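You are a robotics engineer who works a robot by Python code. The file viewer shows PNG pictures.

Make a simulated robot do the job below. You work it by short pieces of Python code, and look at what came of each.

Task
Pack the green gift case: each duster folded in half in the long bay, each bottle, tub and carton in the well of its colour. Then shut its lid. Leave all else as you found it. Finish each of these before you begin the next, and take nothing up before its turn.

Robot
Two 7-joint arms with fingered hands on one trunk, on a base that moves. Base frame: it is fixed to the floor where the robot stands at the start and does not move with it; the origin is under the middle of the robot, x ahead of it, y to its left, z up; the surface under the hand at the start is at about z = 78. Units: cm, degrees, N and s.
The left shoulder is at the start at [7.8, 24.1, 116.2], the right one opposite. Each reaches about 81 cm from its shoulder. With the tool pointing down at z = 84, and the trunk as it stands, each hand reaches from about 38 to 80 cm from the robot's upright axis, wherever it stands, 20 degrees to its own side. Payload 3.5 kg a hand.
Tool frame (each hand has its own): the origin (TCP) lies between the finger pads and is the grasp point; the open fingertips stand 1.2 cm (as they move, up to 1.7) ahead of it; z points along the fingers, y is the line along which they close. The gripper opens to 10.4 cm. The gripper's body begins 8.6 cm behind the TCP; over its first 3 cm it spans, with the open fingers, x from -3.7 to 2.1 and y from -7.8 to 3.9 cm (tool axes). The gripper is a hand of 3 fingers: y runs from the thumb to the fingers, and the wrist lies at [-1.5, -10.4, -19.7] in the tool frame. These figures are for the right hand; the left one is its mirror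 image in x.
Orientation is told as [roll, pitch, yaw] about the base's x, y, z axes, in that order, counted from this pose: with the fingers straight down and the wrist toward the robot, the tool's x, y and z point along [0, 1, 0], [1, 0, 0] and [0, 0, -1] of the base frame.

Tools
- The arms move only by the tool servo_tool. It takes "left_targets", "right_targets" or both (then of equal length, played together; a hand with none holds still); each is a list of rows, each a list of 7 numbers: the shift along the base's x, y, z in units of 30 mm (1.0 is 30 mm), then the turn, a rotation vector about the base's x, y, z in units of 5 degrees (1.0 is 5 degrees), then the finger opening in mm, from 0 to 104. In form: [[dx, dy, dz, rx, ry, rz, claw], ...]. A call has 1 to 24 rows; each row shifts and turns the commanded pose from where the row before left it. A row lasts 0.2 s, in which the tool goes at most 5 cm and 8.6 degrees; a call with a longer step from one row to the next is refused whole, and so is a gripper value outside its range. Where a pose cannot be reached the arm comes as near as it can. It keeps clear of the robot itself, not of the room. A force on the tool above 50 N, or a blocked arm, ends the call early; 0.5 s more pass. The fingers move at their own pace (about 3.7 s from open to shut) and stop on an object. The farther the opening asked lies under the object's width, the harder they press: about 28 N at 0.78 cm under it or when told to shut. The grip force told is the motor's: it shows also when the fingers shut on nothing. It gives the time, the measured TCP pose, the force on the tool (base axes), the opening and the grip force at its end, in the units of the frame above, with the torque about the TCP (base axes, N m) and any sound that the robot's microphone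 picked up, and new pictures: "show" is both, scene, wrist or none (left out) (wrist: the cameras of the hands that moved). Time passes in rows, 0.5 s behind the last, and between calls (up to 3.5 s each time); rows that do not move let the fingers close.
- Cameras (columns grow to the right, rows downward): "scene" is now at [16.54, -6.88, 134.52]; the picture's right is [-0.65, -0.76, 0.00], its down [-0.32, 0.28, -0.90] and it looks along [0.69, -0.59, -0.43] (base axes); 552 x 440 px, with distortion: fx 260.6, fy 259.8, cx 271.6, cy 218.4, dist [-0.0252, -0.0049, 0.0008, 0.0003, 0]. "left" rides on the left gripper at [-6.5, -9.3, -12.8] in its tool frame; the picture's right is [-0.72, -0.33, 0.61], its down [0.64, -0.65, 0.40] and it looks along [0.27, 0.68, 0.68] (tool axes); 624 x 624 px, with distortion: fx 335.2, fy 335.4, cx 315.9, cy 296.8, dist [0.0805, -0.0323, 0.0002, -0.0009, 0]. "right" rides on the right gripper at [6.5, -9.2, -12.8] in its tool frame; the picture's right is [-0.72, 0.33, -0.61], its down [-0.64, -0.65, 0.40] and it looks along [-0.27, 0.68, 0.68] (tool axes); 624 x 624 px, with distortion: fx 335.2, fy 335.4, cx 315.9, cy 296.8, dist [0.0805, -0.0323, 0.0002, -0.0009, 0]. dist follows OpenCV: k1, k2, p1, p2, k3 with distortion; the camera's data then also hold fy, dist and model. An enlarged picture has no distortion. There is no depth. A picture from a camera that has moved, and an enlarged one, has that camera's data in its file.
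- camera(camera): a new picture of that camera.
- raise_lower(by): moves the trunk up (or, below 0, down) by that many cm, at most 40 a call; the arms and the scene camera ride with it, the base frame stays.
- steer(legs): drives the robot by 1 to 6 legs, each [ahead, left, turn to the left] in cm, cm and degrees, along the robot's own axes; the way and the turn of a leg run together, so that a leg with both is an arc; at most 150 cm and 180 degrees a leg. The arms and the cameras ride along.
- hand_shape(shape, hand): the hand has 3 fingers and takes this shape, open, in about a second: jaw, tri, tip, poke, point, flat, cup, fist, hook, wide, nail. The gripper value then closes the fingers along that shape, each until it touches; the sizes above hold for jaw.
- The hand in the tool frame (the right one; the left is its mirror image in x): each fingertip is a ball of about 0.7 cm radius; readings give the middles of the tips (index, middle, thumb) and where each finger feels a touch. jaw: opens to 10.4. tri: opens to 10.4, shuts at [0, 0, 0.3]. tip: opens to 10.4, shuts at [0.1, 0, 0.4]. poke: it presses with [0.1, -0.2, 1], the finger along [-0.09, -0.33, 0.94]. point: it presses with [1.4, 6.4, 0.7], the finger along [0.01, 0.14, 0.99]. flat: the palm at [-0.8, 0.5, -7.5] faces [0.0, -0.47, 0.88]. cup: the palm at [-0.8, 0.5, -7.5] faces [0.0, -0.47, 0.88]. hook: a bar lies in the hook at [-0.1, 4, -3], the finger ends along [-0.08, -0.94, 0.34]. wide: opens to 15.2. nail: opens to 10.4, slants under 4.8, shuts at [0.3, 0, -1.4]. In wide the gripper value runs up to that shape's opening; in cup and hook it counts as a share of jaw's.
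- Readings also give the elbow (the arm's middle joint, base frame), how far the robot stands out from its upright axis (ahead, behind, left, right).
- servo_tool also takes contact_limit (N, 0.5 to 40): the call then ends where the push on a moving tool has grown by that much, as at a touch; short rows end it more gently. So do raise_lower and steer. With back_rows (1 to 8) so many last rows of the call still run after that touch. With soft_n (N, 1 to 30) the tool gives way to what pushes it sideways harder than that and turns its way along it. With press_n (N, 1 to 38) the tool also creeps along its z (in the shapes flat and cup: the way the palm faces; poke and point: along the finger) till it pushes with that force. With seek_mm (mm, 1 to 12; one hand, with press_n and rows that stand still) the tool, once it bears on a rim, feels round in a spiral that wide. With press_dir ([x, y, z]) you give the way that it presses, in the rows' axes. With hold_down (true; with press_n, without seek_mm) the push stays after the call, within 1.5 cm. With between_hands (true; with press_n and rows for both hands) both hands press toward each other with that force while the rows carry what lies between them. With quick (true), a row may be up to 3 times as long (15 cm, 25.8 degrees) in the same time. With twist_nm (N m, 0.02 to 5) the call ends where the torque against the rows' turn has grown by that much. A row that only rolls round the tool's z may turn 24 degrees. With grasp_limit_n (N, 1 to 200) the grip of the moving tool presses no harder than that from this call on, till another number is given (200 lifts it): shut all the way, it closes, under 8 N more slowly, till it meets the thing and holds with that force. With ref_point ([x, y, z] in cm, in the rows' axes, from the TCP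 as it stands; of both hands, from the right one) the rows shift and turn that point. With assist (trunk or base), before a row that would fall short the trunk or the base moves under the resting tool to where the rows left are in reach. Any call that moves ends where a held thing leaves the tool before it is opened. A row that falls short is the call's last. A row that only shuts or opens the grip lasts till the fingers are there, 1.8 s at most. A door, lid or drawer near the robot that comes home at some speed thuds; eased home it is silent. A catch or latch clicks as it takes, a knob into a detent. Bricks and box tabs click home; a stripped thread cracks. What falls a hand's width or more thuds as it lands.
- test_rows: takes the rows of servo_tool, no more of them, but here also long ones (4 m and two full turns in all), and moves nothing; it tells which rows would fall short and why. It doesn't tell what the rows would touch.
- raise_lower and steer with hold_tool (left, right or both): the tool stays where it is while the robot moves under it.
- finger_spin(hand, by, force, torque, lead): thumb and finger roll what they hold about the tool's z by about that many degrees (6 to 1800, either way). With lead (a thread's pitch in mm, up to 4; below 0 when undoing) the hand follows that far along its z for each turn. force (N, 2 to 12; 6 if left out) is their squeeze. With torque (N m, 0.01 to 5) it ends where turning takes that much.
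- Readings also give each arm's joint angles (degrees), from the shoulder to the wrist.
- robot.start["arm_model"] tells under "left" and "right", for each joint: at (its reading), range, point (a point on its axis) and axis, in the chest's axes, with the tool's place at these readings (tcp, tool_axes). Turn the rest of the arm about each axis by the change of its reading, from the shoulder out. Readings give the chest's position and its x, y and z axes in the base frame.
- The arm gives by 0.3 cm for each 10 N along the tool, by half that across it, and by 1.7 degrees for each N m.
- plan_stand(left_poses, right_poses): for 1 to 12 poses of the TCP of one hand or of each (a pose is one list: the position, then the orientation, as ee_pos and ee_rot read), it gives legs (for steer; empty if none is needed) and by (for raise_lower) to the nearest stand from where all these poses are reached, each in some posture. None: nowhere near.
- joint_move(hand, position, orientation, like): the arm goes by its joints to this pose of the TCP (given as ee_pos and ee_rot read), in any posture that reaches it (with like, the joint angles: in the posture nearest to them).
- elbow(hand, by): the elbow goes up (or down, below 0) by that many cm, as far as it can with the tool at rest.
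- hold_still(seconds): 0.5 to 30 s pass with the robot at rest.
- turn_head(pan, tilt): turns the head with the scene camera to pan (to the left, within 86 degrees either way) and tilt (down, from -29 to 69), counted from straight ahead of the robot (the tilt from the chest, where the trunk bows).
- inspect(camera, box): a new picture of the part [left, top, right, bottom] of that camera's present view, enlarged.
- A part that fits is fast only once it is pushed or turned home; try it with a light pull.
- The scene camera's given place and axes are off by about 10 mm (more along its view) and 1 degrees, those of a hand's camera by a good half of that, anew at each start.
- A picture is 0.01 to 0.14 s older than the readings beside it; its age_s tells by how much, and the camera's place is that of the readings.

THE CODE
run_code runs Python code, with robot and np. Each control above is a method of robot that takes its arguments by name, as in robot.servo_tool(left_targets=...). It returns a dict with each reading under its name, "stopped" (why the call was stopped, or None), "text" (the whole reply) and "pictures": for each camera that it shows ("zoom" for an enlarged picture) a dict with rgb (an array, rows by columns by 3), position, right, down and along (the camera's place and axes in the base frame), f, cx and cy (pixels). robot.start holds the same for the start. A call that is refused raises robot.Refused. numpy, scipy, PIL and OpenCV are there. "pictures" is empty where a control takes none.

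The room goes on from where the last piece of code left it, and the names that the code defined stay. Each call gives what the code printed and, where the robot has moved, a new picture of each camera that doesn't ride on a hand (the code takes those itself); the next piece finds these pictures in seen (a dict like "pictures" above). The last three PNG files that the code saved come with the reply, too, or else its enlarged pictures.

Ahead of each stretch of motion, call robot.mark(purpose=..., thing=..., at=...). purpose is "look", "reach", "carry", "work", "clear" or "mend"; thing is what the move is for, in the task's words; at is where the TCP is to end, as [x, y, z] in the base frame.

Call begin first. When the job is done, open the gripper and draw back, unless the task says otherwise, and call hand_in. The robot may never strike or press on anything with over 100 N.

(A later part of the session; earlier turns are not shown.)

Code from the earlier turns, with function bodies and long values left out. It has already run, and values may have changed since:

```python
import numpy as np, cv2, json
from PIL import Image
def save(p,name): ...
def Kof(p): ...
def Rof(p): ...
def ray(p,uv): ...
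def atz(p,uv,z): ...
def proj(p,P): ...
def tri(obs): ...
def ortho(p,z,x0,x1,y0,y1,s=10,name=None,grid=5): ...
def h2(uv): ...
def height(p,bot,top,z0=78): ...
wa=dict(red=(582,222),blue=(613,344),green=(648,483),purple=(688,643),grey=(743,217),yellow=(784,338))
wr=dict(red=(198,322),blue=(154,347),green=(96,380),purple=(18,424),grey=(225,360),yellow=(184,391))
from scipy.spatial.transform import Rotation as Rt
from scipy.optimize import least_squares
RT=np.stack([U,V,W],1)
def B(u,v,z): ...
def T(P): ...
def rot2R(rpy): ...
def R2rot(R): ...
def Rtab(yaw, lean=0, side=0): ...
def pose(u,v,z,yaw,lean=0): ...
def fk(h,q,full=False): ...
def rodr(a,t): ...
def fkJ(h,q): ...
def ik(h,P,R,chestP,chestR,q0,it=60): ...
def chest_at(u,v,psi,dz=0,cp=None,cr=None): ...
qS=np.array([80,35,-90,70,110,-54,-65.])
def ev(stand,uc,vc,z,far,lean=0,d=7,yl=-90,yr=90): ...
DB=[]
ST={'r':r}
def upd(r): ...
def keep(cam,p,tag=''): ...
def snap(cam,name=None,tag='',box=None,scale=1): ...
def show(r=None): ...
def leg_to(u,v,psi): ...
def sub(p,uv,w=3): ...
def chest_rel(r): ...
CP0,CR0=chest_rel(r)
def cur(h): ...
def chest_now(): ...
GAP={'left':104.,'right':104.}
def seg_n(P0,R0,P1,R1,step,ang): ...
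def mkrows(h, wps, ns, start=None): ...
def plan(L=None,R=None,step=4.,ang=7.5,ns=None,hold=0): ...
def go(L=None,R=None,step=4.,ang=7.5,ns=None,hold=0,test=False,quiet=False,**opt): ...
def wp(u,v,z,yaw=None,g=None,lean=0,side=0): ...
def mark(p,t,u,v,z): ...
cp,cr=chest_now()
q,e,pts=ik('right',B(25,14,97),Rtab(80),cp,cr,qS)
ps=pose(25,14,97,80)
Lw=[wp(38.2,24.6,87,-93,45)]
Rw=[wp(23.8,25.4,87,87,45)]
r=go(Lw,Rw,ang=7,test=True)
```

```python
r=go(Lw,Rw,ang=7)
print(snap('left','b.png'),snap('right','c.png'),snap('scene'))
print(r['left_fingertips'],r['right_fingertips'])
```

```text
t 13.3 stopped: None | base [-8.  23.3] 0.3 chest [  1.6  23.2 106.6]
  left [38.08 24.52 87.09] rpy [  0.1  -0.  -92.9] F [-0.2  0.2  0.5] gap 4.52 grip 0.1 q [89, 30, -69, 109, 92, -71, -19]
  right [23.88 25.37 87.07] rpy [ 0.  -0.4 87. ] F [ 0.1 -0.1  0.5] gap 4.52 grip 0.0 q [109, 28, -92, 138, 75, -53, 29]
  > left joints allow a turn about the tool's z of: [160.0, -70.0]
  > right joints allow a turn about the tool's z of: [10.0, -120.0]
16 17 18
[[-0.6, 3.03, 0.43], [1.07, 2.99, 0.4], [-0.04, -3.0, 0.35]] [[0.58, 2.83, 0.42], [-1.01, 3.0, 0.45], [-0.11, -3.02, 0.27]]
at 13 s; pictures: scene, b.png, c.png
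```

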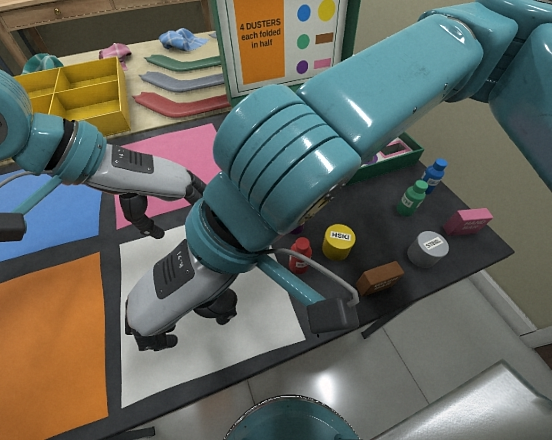

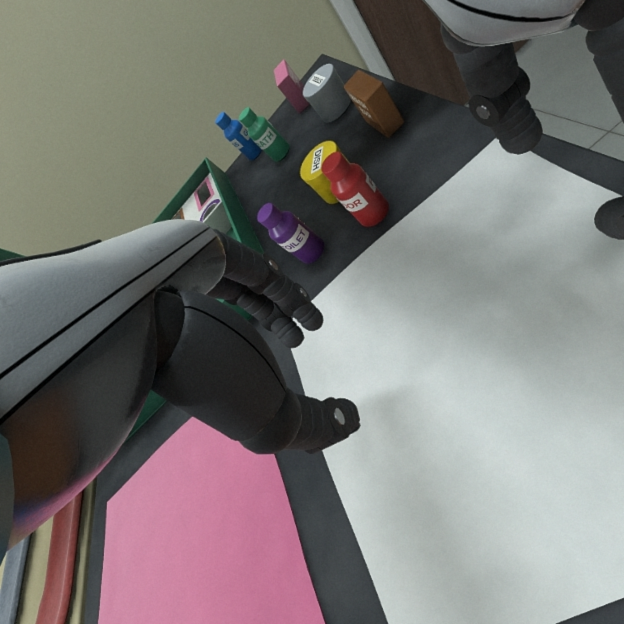

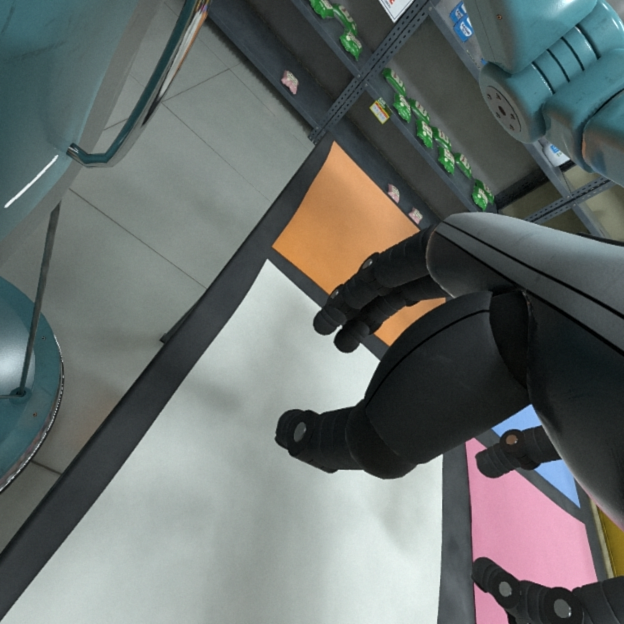

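```python
OBS=[]
def add(i,d,two=False,refine=True,sig=0.6,w=3):
    p=DB[i]['p']
    for k,uv in d.items():
        uv=h2(uv) if two else uv
        q=sub(p,uv,w) if refine else np.array(uv,float)
        if np.linalg.norm(q-uv)>2.5: print('far',i,k,uv,q); q=np.array(uv,float)
        OBS.append((i,k,np.array(q,float),sig))
add(1,dict(pFL=(277,330),pFR=(456,320),pNR=(448,468),pNL=(227,482),wFL=(218,510),wFR=(448,509),wNR=(416,787),wNL=(115,780),bFL=(91,336),bFR=(265,331),bNR=(198,483),oFR=(187,513),oNR=(95,785)),True)
add(2,dict(pFL=(329,297),pFR=(454,234),pNR=(521,384),pNL=(349,428),wFR=(546,431),bFR=(323,301),bNL=(227,456),oFL=(224,486)))
add(3,dict(pFL=(25,39),pFR=(126,173)))
add(7,dict(pFL=(257,335),pFR=(430,290),pNR=(484,407),pNL=(277,475),wFL=(282,500),wFR=(501,439),wNR=(578,649),wNL=(298,749),bFL=(48,382),bFR=(244,340),bNR=(246,485),bNL=(5,554),oFR=(250,513),oNR=(277,762)),True)
add(8,dict(pFL=(319,307),pFR=(418,218),pNR=(525,310),pNL=(378,417),wFL=(391,440),wFR=(564,340),bFR=(313,313),bNL=(248,506),oFL=(256,541)))
add(9,dict(pFL=(4,24),pFR=(149,148),pNR=(20,218)))
add(10,dict(wFL=(199,220),wFR=(730,71),wNR=(914,579),wNL=(232,833),pNL=(185,160),bNR=(112,182),oFR=(120,249),oNR=(182,862)),True)
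add(12,dict(pFR=(394,185),pNR=(507,279),pNL=(340,406),wFR=(549,311),bNL=(198,509),oFL=(202,550)))
add(13,dict(pFR=(165,103),pNR=(23,165)))
add(14,dict(wFL=(119,244),wFR=(255,208),wNR=(305,341),wNL=(121,406),pFR=(212,123),pNR=(243,189),pNL=(116,229),oFR=(100,252),oNR=(106,418),bFR=(101,152),bNR=(99,235)))
add(15,dict(wNL=(234,225),wNR=(106,415),wFR=(346,522),oNL=(282,126),oNR=(237,215),pNR=(383,534),pFR=(512,579)))
add(16,dict(pFR=(107,502)))
add(17,dict(wNL=(268,259),oNL=(333,140),oNR=(273,246)))
# well centres
add(4,{'W'+k:v for k,v in wa.items()},True,False,1.0); add(3,{'W'+k:v for k,v in wr.items()},False,False,1.0)
add(11,dict(Wred=(525,258),Wblue=(594,344),Wgreen=(669,440),Wpurple=(753,547),Wgrey=(651,227),Wyellow=(724,310)),True,False,1.0)
add(9,dict(Wred=(258,266),Wblue=(238,291),Wgreen=(215,320),Wpurple=(188,356),Wgrey=(284,291),Wyellow=(270,317)),False,False,1.0)
add(13,dict(Wred=(287,237),Wblue=(268,262),Wgreen=(245,293),Wpurple=(217,331),Wyellow=(301,292)),False,False,1.0)
add(8,dict(Wred=(598,89)),False,False,1.2); add(12,dict(Wred=(593,24)),False,False,1.2)
CAL={c:np.zeros(6) for c in('scene','left','right')}
def corr(i,cal=None):
    e=DB[i]; p=dict(e['p']); c=(cal or CAL)[e['cam']]; R=Rof(p)
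    p['position']=np.array(p['position'])+R.T@c[:3]
    R2=Rt.from_rotvec(np.radians(c[3:])).as_matrix().T@R
    p['right'],p['down'],p['along']=R2; return p
PRI={'scene':np.array([.8,.8,1.2,.8,.8,.8]),'left':np.array([.45,.45,.6,.5,.5,.5]),'right':np.array([.45,.45,.6,.5,.5,.5])}
FIX=[]  # (i, point base, uv, sig)
ZP={}   # name -> (z,sig)
def bundle(verbose=True):
    global PTS
    names=sorted({o[1] for o in OBS}); X0=[]
    for n in names:
        ob=[(corr(o[0]),o[2]) for o in OBS if o[1]==n]
        X0.append(tri(ob)[0] if len(ob)>1 else atz(*ob[0],78))
    cams=list(CAL); ids=sorted({o[0] for o in OBS}|{f[0] for f in FIX}); ni={n:k for k,n in enumerate(names)}
    by={i:[o for o in OBS if o[0]==i] for i in ids}
    flat=[ni[n] for n in names if n[0] in 'pwbo' and len(n)==3]
    def f(x,det=False):
        cal={c:x[6*k:6*k+6] for k,c in enumerate(cams)}; zt=x[18]; X=x[19:].reshape(-1,3); res=[];D=[]
        for i in ids:
            p=corr(i,cal); os=by[i]
            if os:
                e=proj(p,X[[ni[o[1]] for o in os]])-np.array([o[2] for o in os])
                res.append((e/np.array([[o[3]] for o in os])).ravel()); D+=[(i,o[1],np.round(k,1)) for o,k in zip(os,e)]
            for ff in FIX:
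                if ff[0]==i: e=(proj(p,ff[1])[0]-ff[2]); res.append(e/ff[3]); D.append((i,'fix',np.round(e,1)))
        res+=[cal[c]/PRI[c] for c in cams]; res.append((X[flat,2]-zt)/0.1); res.append([(zt-ZT[0])/ZT[1]])
        return D if det else np.concatenate(res)
    s=least_squares(f,np.r_[np.concatenate([CAL[c] for c in cams]),78,np.ravel(X0)],loss='soft_l1',f_scale=2)
    for k,c in enumerate(cams): CAL[c]=s.x[6*k:6*k+6]
    PTS={n:T(s.x[19+3*k:22+3*k]) for k,n in enumerate(names)}
    sd=np.sqrt(np.diag(np.linalg.inv(s.jac.T@s.jac)))
    if verbose:
        print('rms',np.sqrt(np.mean(s.fun**2)),'zt',s.x[18],sd[18])
        for k,c in enumerate(cams): print(c,np.round(CAL[c],2),np.round(sd[6*k:6*k+6],2))
        for n in names: print(n,np.round(PTS[n],2))
        print([d for d in f(s.x,True) if np.abs(d[2]).max()>1.3])
ZT=[78.2,1.0]
bundle()
```

```text
far 1 bFL (45.25, 167.75) [ 42.68369 165.5628 ]
far 2 bNL (227, 456) [224.55489 455.18674]
far 12 bNL (198, 509) [195.31429 508.33224]
far 12 oFL (202, 550) [199.23035 551.31726]
far 14 wNL (121, 406) [120.0761  408.72177]
rms 0.7045383320059525 zt 78.33944807780126 0.35516084674192705
scene [-0.29  0.16  1.7   0.88  0.02  0.24] [0.12 0.23 0.3  0.1  0.1  0.07]
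left [ 0.04 -0.26 -1.06  0.07  0.21  0.21] [0.24 0.18 0.25 0.11 0.14 0.1 ]
right [-0.41 -0.29  0.2   0.13  0.4   0.23] [0.23 0.17 0.24 0.12 0.14 0.06]
Wblue [ 60.45 -14.9   80.87]
Wgreen [ 53.28 -14.83  80.81]
Wgrey [ 67.39 -21.88  81.  ]
Wpurple [ 46.09 -14.77  80.81]
Wred [ 67.72 -14.97  80.83]
Wyellow [ 60.28 -21.86  80.94]
bFL [74.71 63.67 78.36]
bFR [74.   38.81 78.34]
bNL [49.85 64.66 78.35]
bNR [48.94 39.8  78.36]
oFL [44.63 64.42 78.38]
oFR [45.19 39.71 78.35]
oNL [19.74 64.38 78.33]
oNR [20.1  39.38 78.36]
pFL [74.05 36.96 78.34]
pFR [74.48 12.01 78.3 ]
pNL [48.95 36.61 78.25]
pNR [49.38 11.69 78.31]
wFL [45.36 36.33 78.31]
wFR [44.12 11.41 78.33]
wNL [20.34 37.72 78.39]
wNR [19.01 12.84 78.36]
[(2, 'pNL', array([-3.8,  1.5])), (2, 'oFL', array([ 2.4, -0.5])), (14, 'wNL', array([-0.6,  2.8]))]
at 13 s; pictures: none, as the robot has not moved
```

```python
def midline(k,d=7.2):
    F=(PTS[k+'FL']+PTS[k+'FR'])/2; N=(PTS[k+'NL']+PTS[k+'NR'])/2; c=(F+N)/2; e=(F-N)[:2]; e/=np.linalg.norm(e)
    return c[:2]+d*e,c[:2]-d*e,np.degrees(np.arctan2(e[1],e[0]))
a,b,an=midline('w'); print(a,b,an)
mark('reach','white duster',*a,79.3)
r=go([wp(*a,83,-90+an),wp(*a,80.3,-90+an)],[wp(*b,83,90+an),wp(*b,80.3,90+an)],step=[2.5,1.2])
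z=[0,0,0,0,0,0,45.]
r=upd(robot.servo_tool(left_targets=[z]*6,right_targets=[z]*6,press_n=4)); show()
print(snap('left','b.png'),snap('right','c.png'))
```

```text
[39.39486283 24.17088815] [25.01748719 24.97777705] -3.2121913854764155
t 14.7 stopped: None | base [-8.  23.3] 0.3 chest [  1.7  23.2 106.5]
  left [39.44 24.22 80.28] rpy [  0.    0.  -93.5] F [ 0.3 -0.2  1. ] gap 4.52 grip 0.0 q [84, 29, -74, 104, 88, -65, -26]
  right [25.04 24.92 80.33] rpy [-0.2  0.3 87. ] F [-0.2 -0.1  0.6] gap 4.52 grip 0.0 q [101, 28, -99, 135, 63, -51, 26]
  > left joints allow a turn about the tool's z of: [150.0, -70.0]
  > right joints allow a turn about the tool's z of: [10.0, -130.0]
t 16.2 stopped: None | base [-8.  23.3] 0.3 chest [  1.7  23.2 106.5]
  left [39.42 24.21 79.48] rpy [  0.    0.  -93.4] F [-0.  -0.2  0.6] gap 4.52 grip 0.2 q [83, 29, -74, 103, 87, -64, -26]
  right [25.03 24.91 79.59] rpy [-0.2  0.3 87. ] F [-0.1 -0.1  0.5] gap 4.52 grip 0.0 q [100, 28, -100, 134, 62, -51, 26]
  > left joints allow a turn about the tool's z of: [150.0, -70.0]
  > right joints allow a turn about the tool's z of: [10.0, -210.0]
19 20
at 16 s; pictures: scene, b.png, c.png
```

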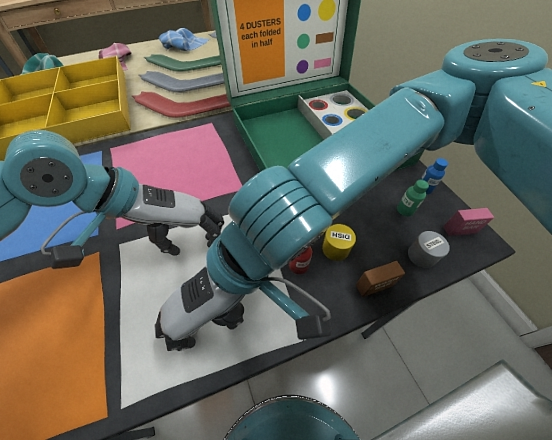

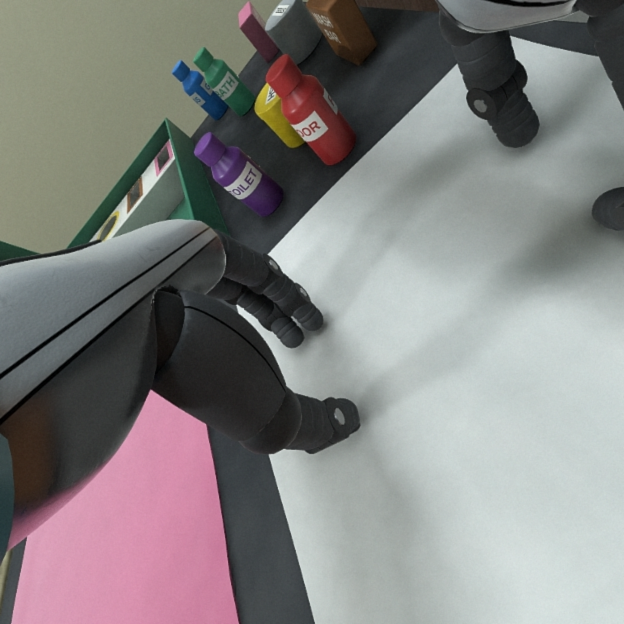

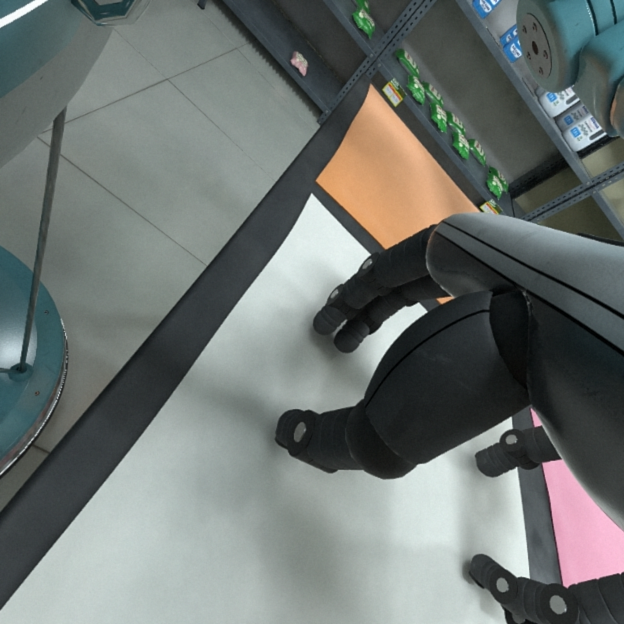

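```python
r=upd(robot.servo_tool(left_targets=[z]*7,right_targets=[z]*7,press_n=4)); show(); print(r['left_fingertips'],r['right_fingertips'])
```

```text
t 18.1 stopped: None | base [-8.  23.3] 0.3 chest [  1.6  23.2 106.5]
  left [39.43 24.16 79.25] rpy [  0.1  -0.2 -93.5] F [ 0.2 -0.5  5.4] gap 4.37 grip 0.1 q [82, 29, -74, 103, 87, -64, -26]
  right [25.03 24.96 79.23] rpy [-0.3  0.  87. ] F [ 0.8 -1.   5.6] gap 4.52 grip 0.1 q [99, 28, -100, 134, 61, -50, 26]
  > left joints allow a turn about the tool's z of: [150.0, -70.0]
  > right joints allow a turn about the tool's z of: [10.0, -130.0]
[[-0.62, 2.85, 0.36], [1.07, 2.99, 0.4], [-0.04, -3.0, 0.35]] [[0.58, 2.83, 0.42], [-1.09, 2.9, 0.34], [-0.06, -3.14, 0.3]]
at 18 s; pictures: scene
```

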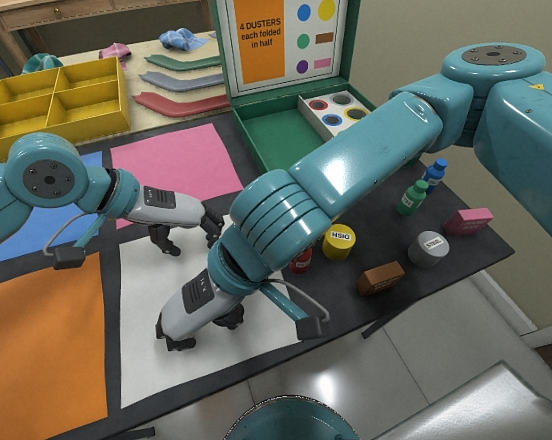

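```python
mark('work','white duster',*a,79.3)
c=[0,0,0,0,0,0,0.]
r=upd(robot.servo_tool(left_targets=[c]*2,right_targets=[c]*2,press_n=4)); GAP.update(left=0.,right=0.); show(); print(r['left_fingertips'],r['right_fingertips'])
print(snap('left','b.png'),snap('right','c.png'))
```

```text
t 21.2 stopped: stopped in row 1 (right hand): the held thing left the tool; the commanded pose is now the measured one | base [-8.  23.3] 0.3 chest [  1.6  23.2 106.5]
  left [39.39 24.26 79.12] rpy [  0.    0.  -93.5] F [0.1 0.1 1.1] gap 0.27 grip 28.1 q [82, 29, -74, 103, 87, -64, -26]
  right [25.01 24.96 79.18] rpy [-0.2  0.2 87. ] F [-0.1  0.4  3.3] gap 0.0 grip 0.0 q [99, 28, -100, 134, 61, -50, 26]
  > left joints allow a turn about the tool's z of: [150.0, -70.0]
  > right joints allow a turn about the tool's z of: [10.0, -210.0]
  > stopped in row 1 (right hand): the held thing left the tool; the commanded pose is now the measured one
[[-0.5, 1.21, 0.22], [1.12, -0.52, 0.26], [-0.24, -0.15, -0.03]] [[0.57, -0.21, 0.21], [-1.03, 1.16, 0.34], [-0.48, -0.02, 0.04]]
21 22
at 21 s; pictures: scene, b.png, c.png
```

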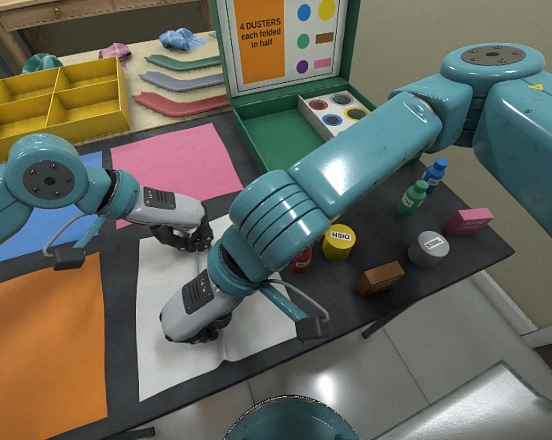

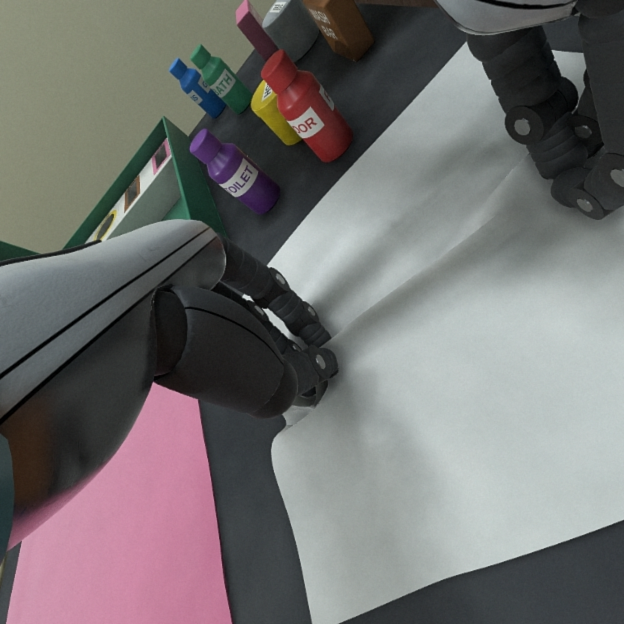

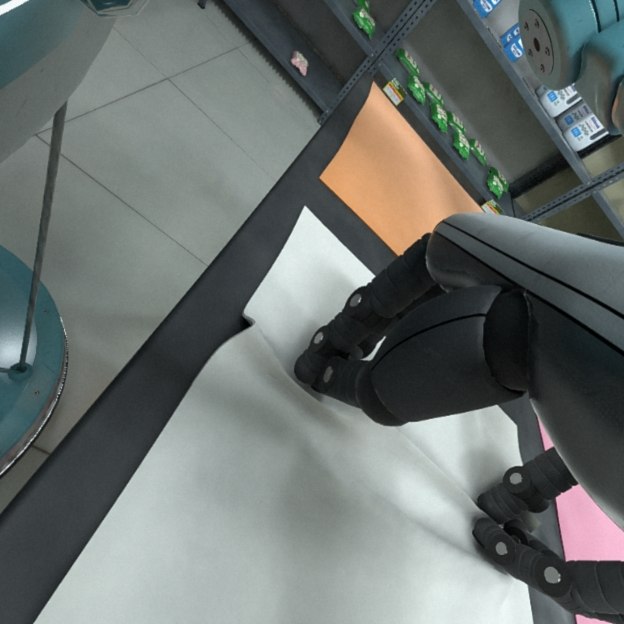

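```python
print(r['text'])
print(snap('right','a.png',box=[220,270,420,470],scale=1.5),snap('left','b.png',box=[220,270,420,470],scale=1.5),snap('left','c.png',box=[464,90,624,250],scale=1.5))
```

```text
clock: 21.2
left_ee_pos: [45.14, 10.12, 79.12]
left_ee_rot: [0.0, 0.0, -112.5]
left_wrist_force: [0.1, 0.1, 1.1]
left_ft_torque: [0.07, -0.01, -0.03]
left_finger_gap: 0.27
left_finger_force: 28.1
left_shape: jaw
left_fingertips: [[-0.5, 1.21, 0.22], [1.12, -0.52, 0.26], [-0.24, -0.15, -0.03]]
left_joint angles: [82.3, 29.4, -74.2, 103.1, 86.9, -64.3, -26.4]
left_elbow: [47.1, 46.8, 95.8]
right_ee_pos: [31.77, 15.46, 79.18]
right_ee_rot: [-0.2, 0.2, 68.0]
right_wrist_force: [0.0, 0.4, 3.3]
right_ft_torque: [-0.05, -0.03, 0.01]
right_finger_gap: 0.0
right_finger_force: 0.0
right_shape: jaw
right_fingertips: [[0.57, -0.21, 0.21], [-1.03, 1.16, 0.34], [-0.48, -0.02, 0.04]]
right_joint angles: [98.8, 28.4, -100.2, 134.0, 61.0, -50.5, 25.8]
right_elbow: [25.3, -22.2, 102.2]
left joints allow a turn about the tool's z of: [150.0, -70.0]
right joints allow a turn about the tool's z of: [10.0, -210.0]
trunk travel left (down, up): [-15.9, 59.5]
robot x, y, heading: [-0.01, 24.61, -18.7]
stands out: [54.0, 24.0, 43.0, 42.0]
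chest position: [9.1, 21.37, 106.53]
chest axes: [[0.911, -0.3144, -0.2668], [0.3262, 0.9453, 0.0], [0.2522, -0.087, 0.9638]]
head pan, tilt: [-22.1, 54.9]
stopped in row 1 (right hand): the held thing left the tool; the commanded pose is now the measured one
23 24 25
at 21 s; pictures: a.png, b.png, c.png
```

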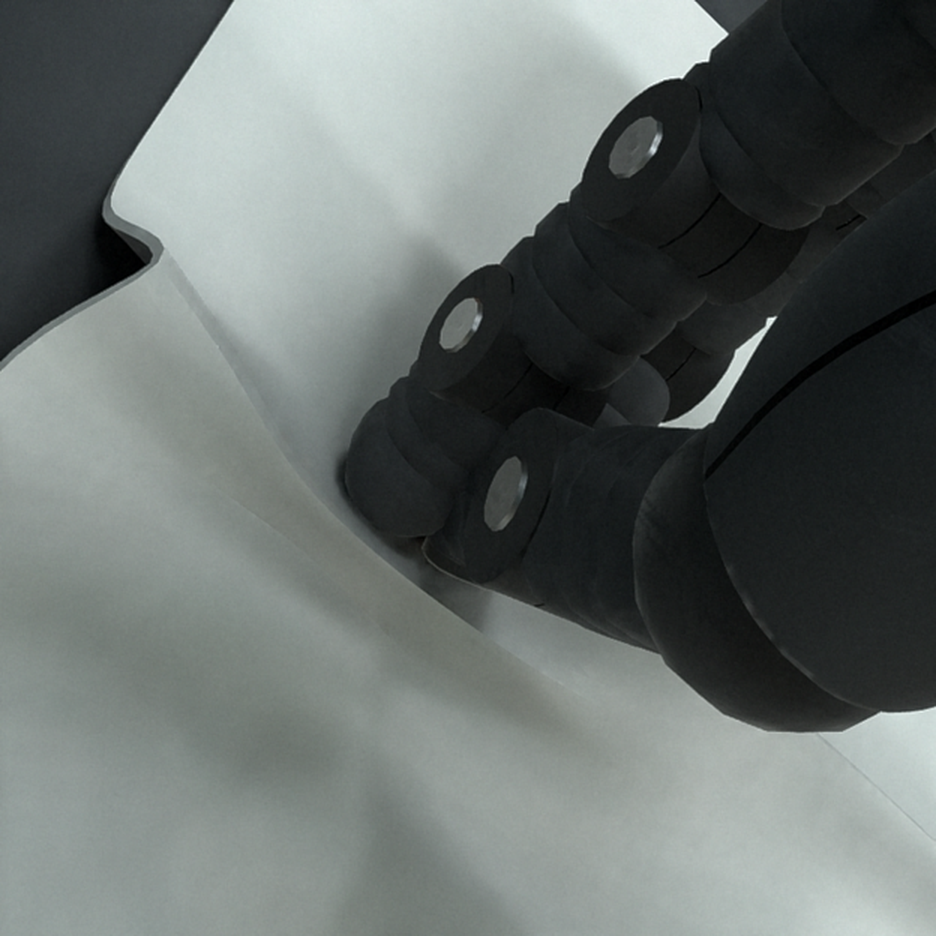

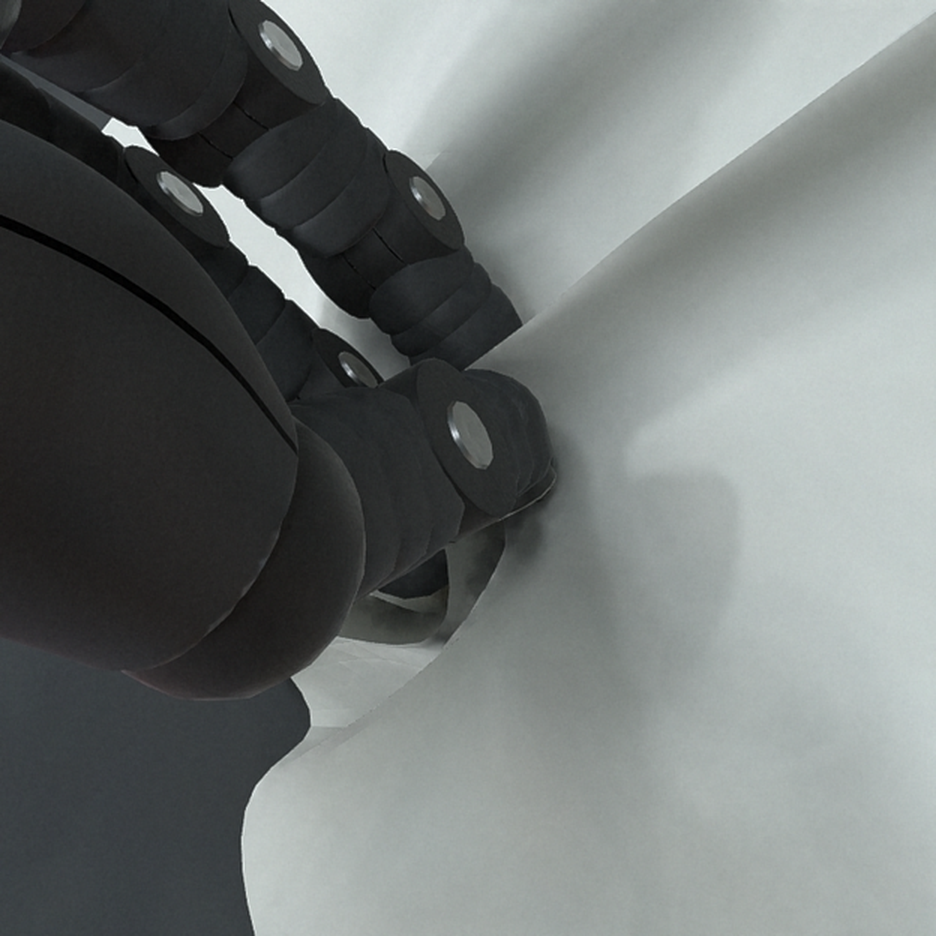

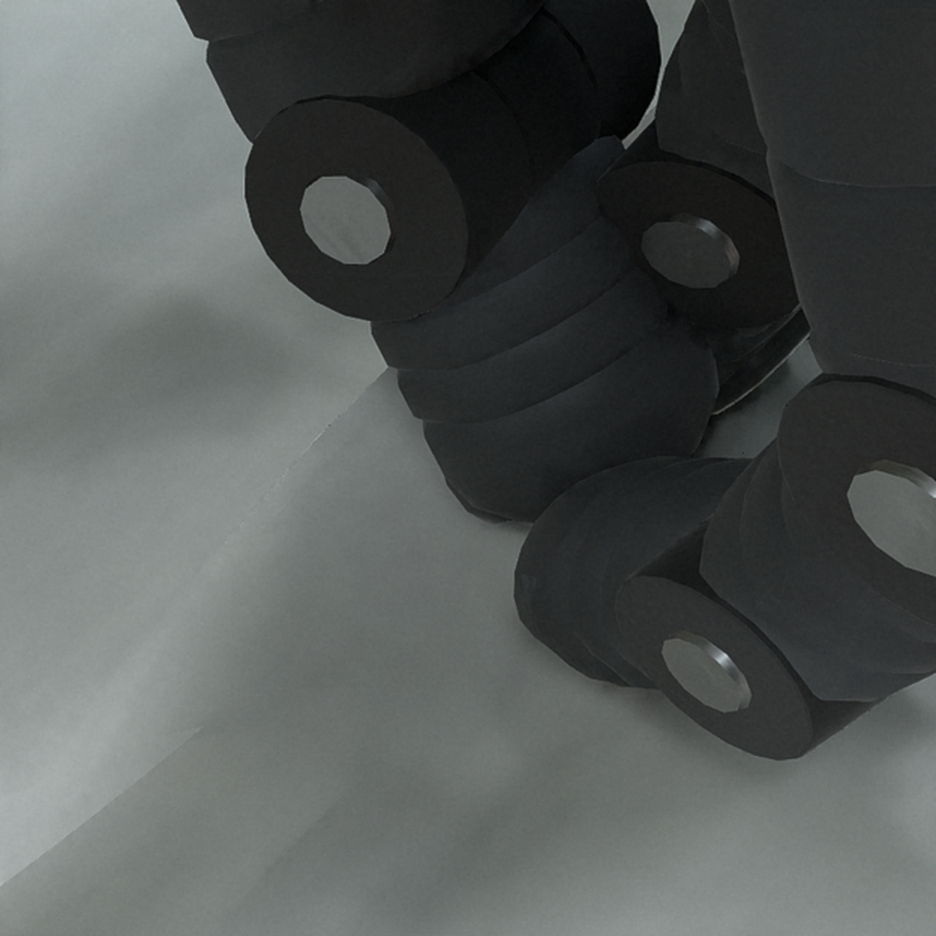

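```python
def orthoT(i,z,u0,u1,v0,v1,s=20,name=None,grid=2,marks=()):
    p=corr(i); us=np.arange(u1,u0,-1/s); vs=np.arange(v1,v0,-1/s)
    X,Y=np.meshgrid(us,vs,indexing='ij')
    uv=proj(p,np.stack([X.ravel(),Y.ravel(),np.full(X.size,z)],1)@RT.T).reshape(*X.shape,2).astype(np.float32)
    im=cv2.remap(np.ascontiguousarray(p['rgb']),uv[...,0],uv[...,1],cv2.INTER_CUBIC).copy()
    if grid:
        for x in range(int(np.ceil(u0/grid))*grid,int(u1)+1,grid):
            r_=int(round((u1-x)*s)); cv2.putText(im,str(x),(2,r_+4),0,0.35,(255,60,0),1)
            for y in range(int(np.ceil(v0/grid))*grid,int(v1)+1,grid): cv2.circle(im,(int(round((v1-y)*s)),r_),1,(255,60,0),-1)
        for y in range(int(np.ceil(v0/grid))*grid,int(v1)+1,grid): cv2.putText(im,str(y),(int(round((v1-y)*s))-8,10),0,0.35,(255,60,0),1)
    for m in marks: cv2.drawMarker(im,(int(round((v1-m[1])*s)),int(round((u1-m[0])*s))),(0,255,255),cv2.MARKER_CROSS,10,1)
    if name: Image.fromarray(im).save(name)
    return im
i=snap('scene',box=[100,200,320,420])
ms=[PTS['w'+k] for k in('FL','FR','NL','NR')]+[a,b]
orthoT(i,78.25,15,49,8,42,24,'a.png',marks=ms); orthoT(21,78.25,15,49,8,42,24,'b.png',marks=ms); orthoT(22,78.25,15,49,8,42,24,'c.png',marks=ms)
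```

```text
at 21 s; pictures: a.png, b.png, c.png
```

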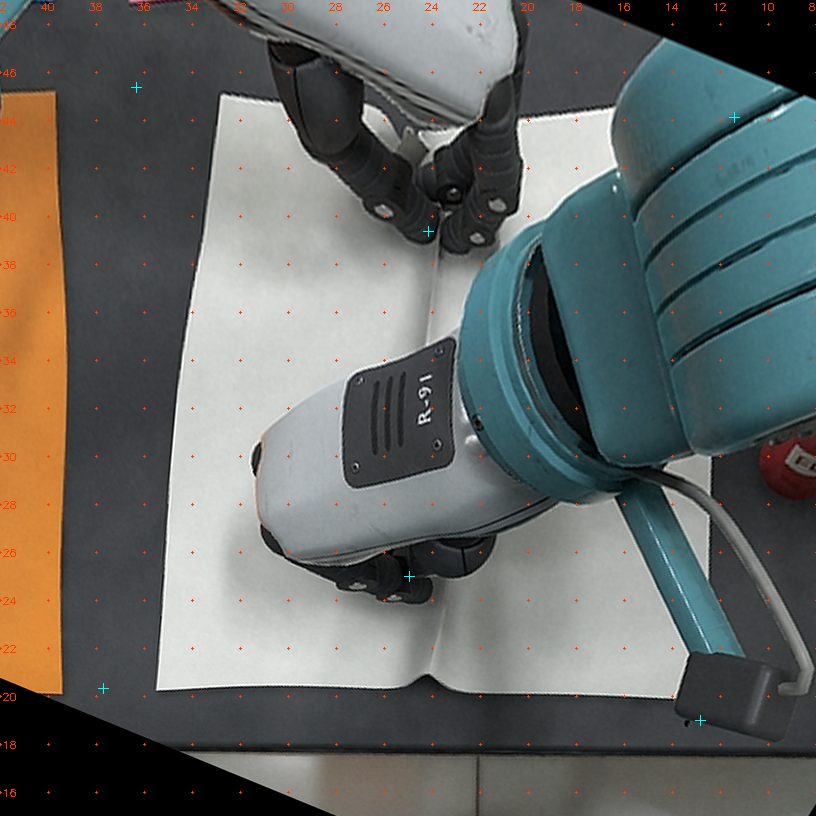

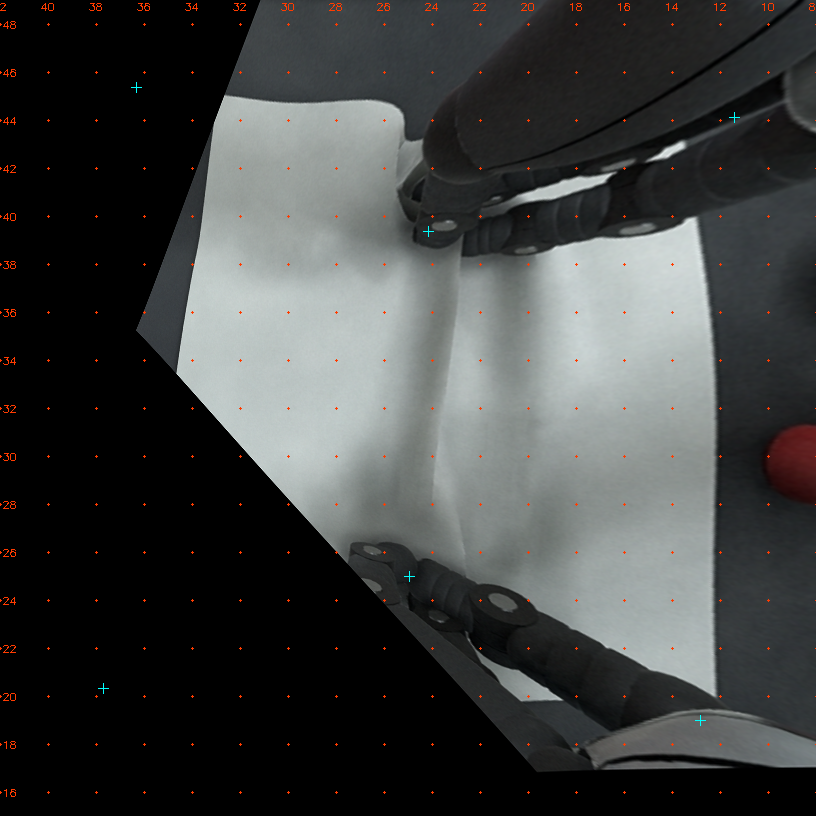

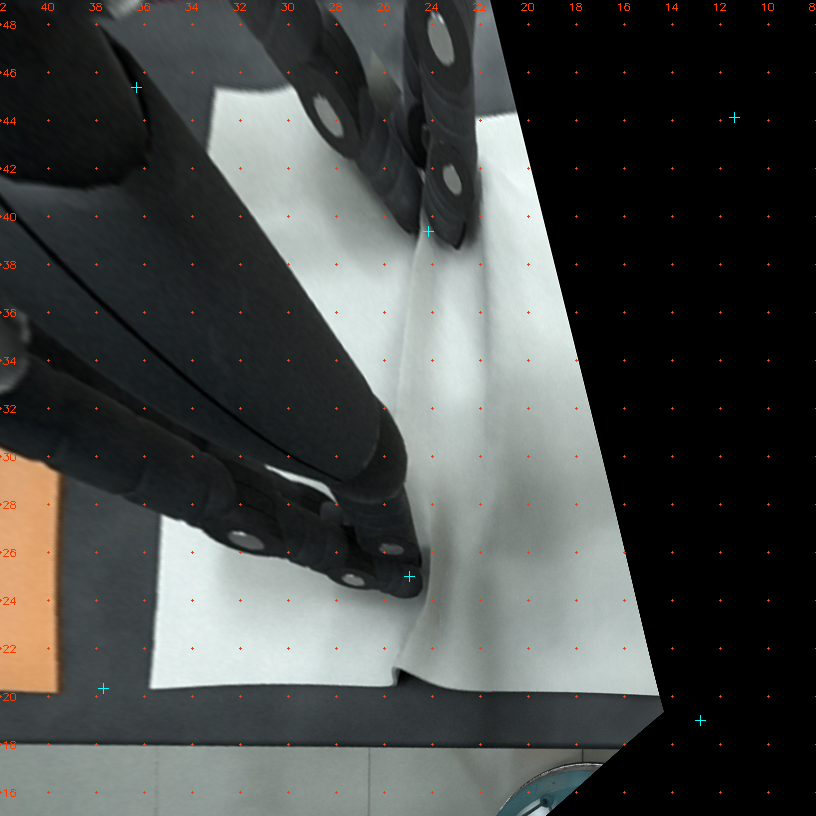

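```python
mark('mend','white duster',25.0,23.7,79.3)
r=go(R=[wp(25,24.9,81,88.5,0,side=0.5),wp(25,23.7,81,90,34,side=1.5),wp(25,23.7,79.5,90,34,side=1.5)],ns=[2,6,2],grasp_limit_n=10)
z=[0,0,0,0,0,0,34.]
r=upd(robot.servo_tool(right_targets=[z]*5,press_n=5)); show(); print(r['right_fingertips'])
print(snap('right','c.png'))
```

```text
t 23.7 stopped: None | base [-8.  23.3] 0.3 chest [  1.7  23.2 106.5]
  left [39.37 24.26 79.15] rpy [  0.   -0.1 -93.5] F [-1.5 -0.1  2.4] gap 0.16 grip 27.9 q [82, 30, -74, 103, 87, -64, -26]
  right [24.97 23.65 79.39] rpy [ 0.1 -1.2 89.8] F [0.1 0.4 0.7] gap 3.08 grip 0.2 q [99, 32, -100, 135, 65, -47, 19]
  > right joints allow a turn about the tool's z of: [10.0, -210.0]
t 25.2 stopped: None | base [-8.  23.3] 0.3 chest [  1.7  23.2 106.5]
  left [39.37 24.26 79.15] rpy [  0.   -0.1 -93.5] F [-1.5  0.2  2.5] gap 0.16 grip 28.0 q [82, 30, -74, 103, 87, -64, -26]
  right [24.96 23.65 79.28] rpy [-0.1 -1.3 89.9] F [ 0.8 -0.8  3.5] gap 3.43 grip 0.1 q [99, 32, -100, 135, 64, -47, 19]
  > right joints allow a turn about the tool's z of: [10.0, -210.0]
[[0.62, 2.39, 0.38], [-1.08, 2.36, 0.42], [-0.02, -2.49, 0.32]]
27
at 25 s; pictures: scene, c.png
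```

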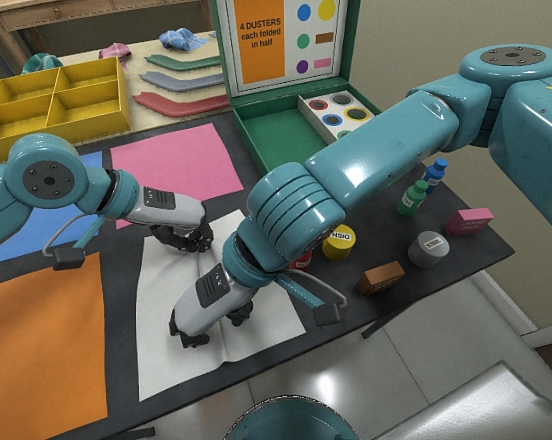

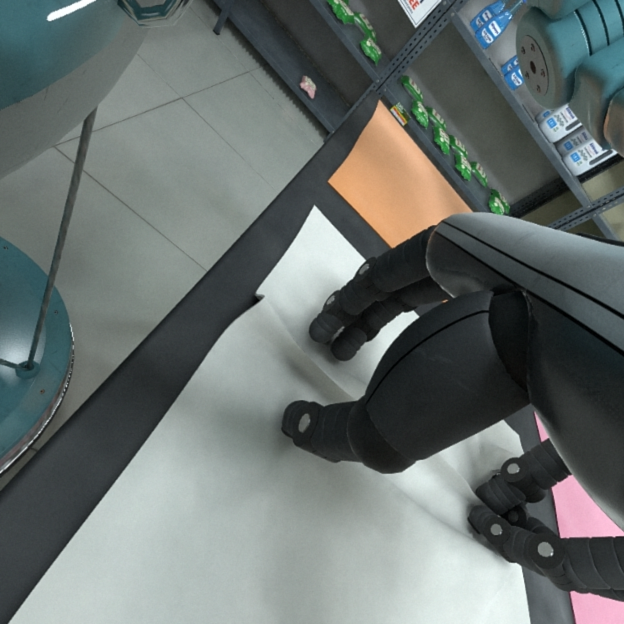

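```python
z=[0,0,0,0,0,0,34.]
r=upd(robot.servo_tool(right_targets=[z]*3+[c]*2,press_n=6,grasp_limit_n=10)); GAP['right']=0.; show(); print(r['right_fingertips'])
print(snap('right','a.png',box=[220,270,420,470],scale=1.3),snap('left','b.png'))
```

```text
t 28.1 stopped: None | base [-8.  23.3] 0.3 chest [  1.6  23.2 106.5]
  left [39.36 24.26 79.15] rpy [  0.   -0.1 -93.5] F [-1.  -0.   2.1] gap 0.16 grip 28.0 q [82, 30, -74, 103, 87, -64, -26]
  right [24.94 23.64 79.21] rpy [-0.1 -1.4 89.9] F [ 0.  -1.6  6.7] gap 0.0 grip 9.6 q [98, 33, -100, 135, 64, -47, 19]
  > right joints allow a turn about the tool's z of: [10.0, -210.0]
[[0.51, -0.49, 0.07], [-0.96, -0.2, 0.2], [-0.17, -1.4, 0.23]]
28 29
at 28 s; pictures: scene, a.png, b.png
```

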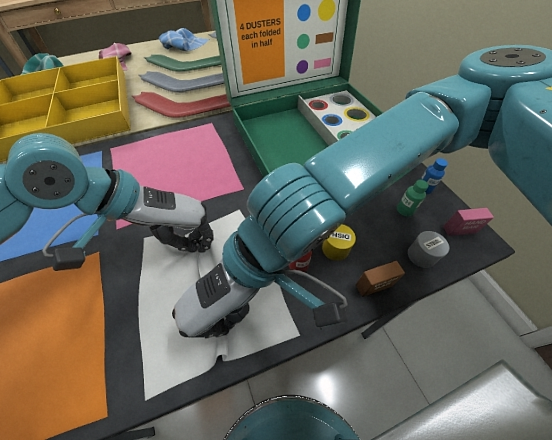

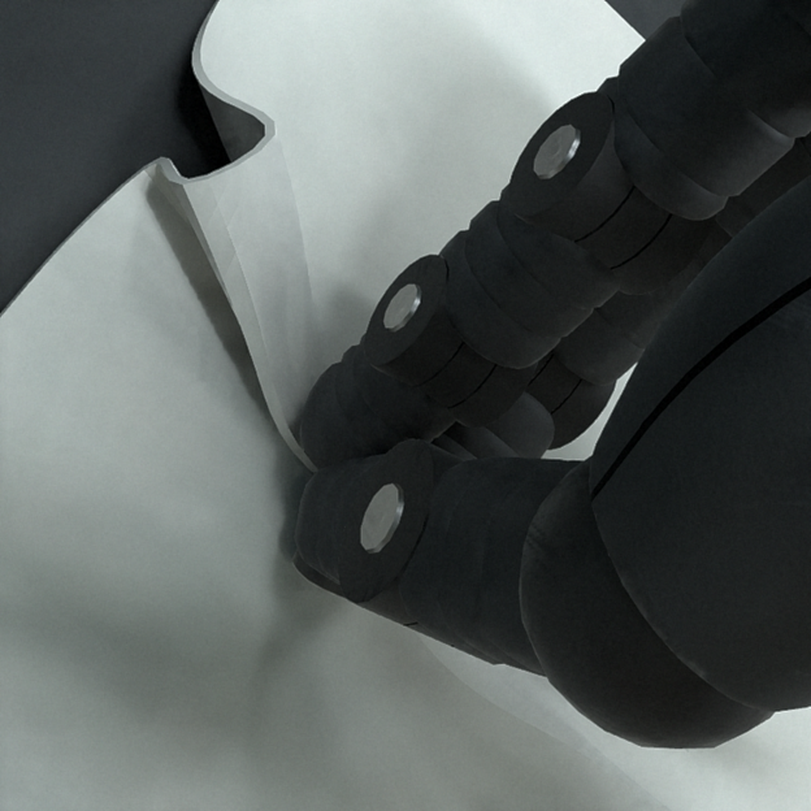

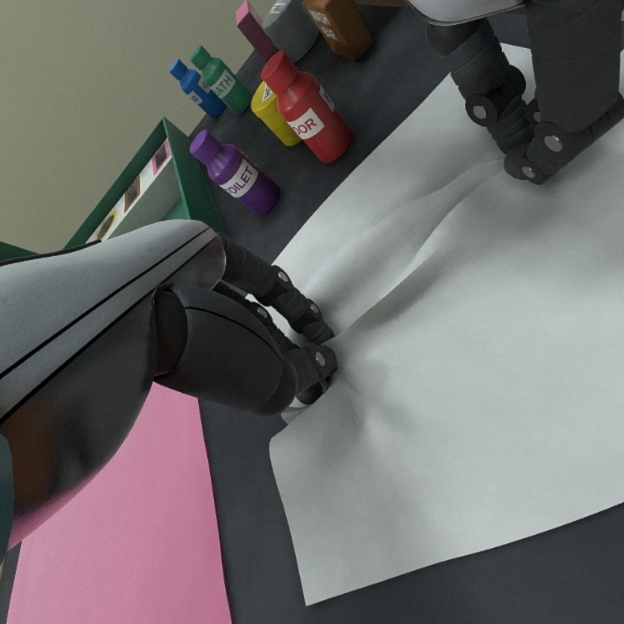

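```python
mark('carry','white duster',39.4,24.0,93)
r=go([wp(39.4,24.2,82,-93.4),wp(39.5,24.0,87,-92)],[wp(24.9,23.7,82,90,side=1),wp(24.9,24.3,87,90)],ns=[3,3])
print(r['left_fingertips'],r['right_fingertips'])
print(snap('right','a.png'),snap('left','b.png'))
```

```text
t 29.4 stopped: stopped in row 4 (right hand): the held thing left the tool; the commanded pose is now the measured one | base [-8.  23.3] 0.3 chest [  1.7  23.2 106.5]
  left [39.48 24.13 82.39] rpy [  0.   -0.1 -93.5] F [ 0.  -0.3 -0.4] gap 0.16 grip 27.8 q [85, 29, -72, 104, 89, -67, -24]
  right [24.98 23.77 82.32] rpy [ 0.1 -0.9 89.9] F [-0.   0.1 -0.1] gap 0.0 grip 4.9 q [103, 32, -97, 136, 71, -49, 19]
  > left joints allow a turn about the tool's z of: [150.0, -80.0]
  > right joints allow a turn about the tool's z of: [10.0, -210.0]
  > stopped in row 4 (right hand): the held thing left the tool; the commanded pose is now the measured one
[[-0.68, 1.31, 0.28], [1.02, -1.0, -0.19], [-0.31, -0.09, 0.03]] [[0.48, -0.38, 0.2], [-1.02, 0.04, 0.15], [-0.25, -1.16, 0.16]]
30 31
at 30 s; pictures: scene, a.png, b.png
```

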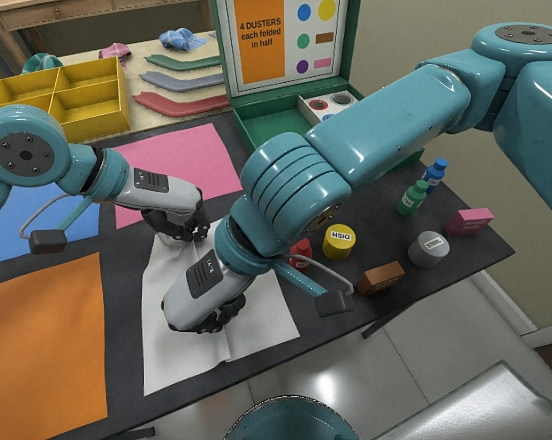

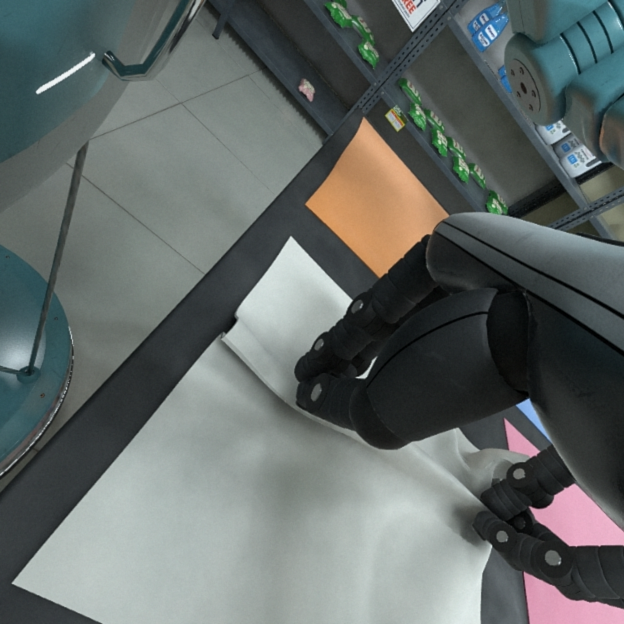

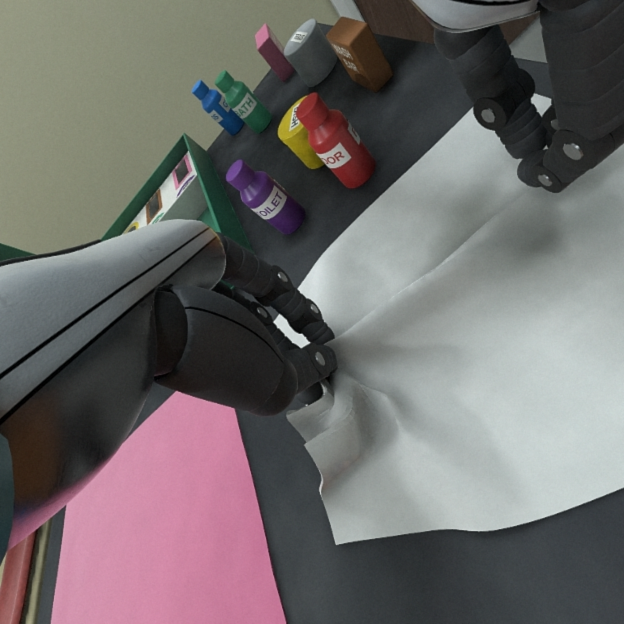

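```python
i=snap('scene',box=[100,200,320,420])
orthoT(i,78.25,15,49,8,42,24,'a.png',marks=ms); orthoT(31,78.25,15,49,8,42,24,'b.png',marks=ms); orthoT(30,78.25,15,49,8,42,24,'c.png',marks=ms)
for k in (19,21,27,28,30): print(k,np.round(T(DB[k]['st']['left_ft_torque']),2),np.round(T(DB[k]['st']['left_wrist_force']),1),np.round(T(DB[k]['st']['right_ft_torque']),2),np.round(T(DB[k]['st']['right_wrist_force']),1))
```

```text
19 [ 0.08 -0.02  0.01] [-0.  -0.2  0.6] [-0.04 -0.01  0.01] [-0.1 -0.1  0.5]
21 [ 0.07  0.01 -0.03] [0.1 0.1 1.1] [-0.04 -0.04  0.01] [-0.1  0.4  3.3]
27 [ 0.11 -0.04 -0.01] [-1.5  0.2  2.5] [-0.16 -0.02  0.04] [ 0.8 -0.8  3.5]
28 [ 0.12 -0.01 -0.02] [-1.  -0.   2.1] [-0.14 -0.03  0.02] [ 0.  -1.6  6.7]
30 [ 0.03  0.03 -0.03] [ 0.  -0.3 -0.4] [ 0.   -0.01  0.  ] [-0.   0.1 -0.1]
at 30 s; pictures: a.png, b.png, c.png
```

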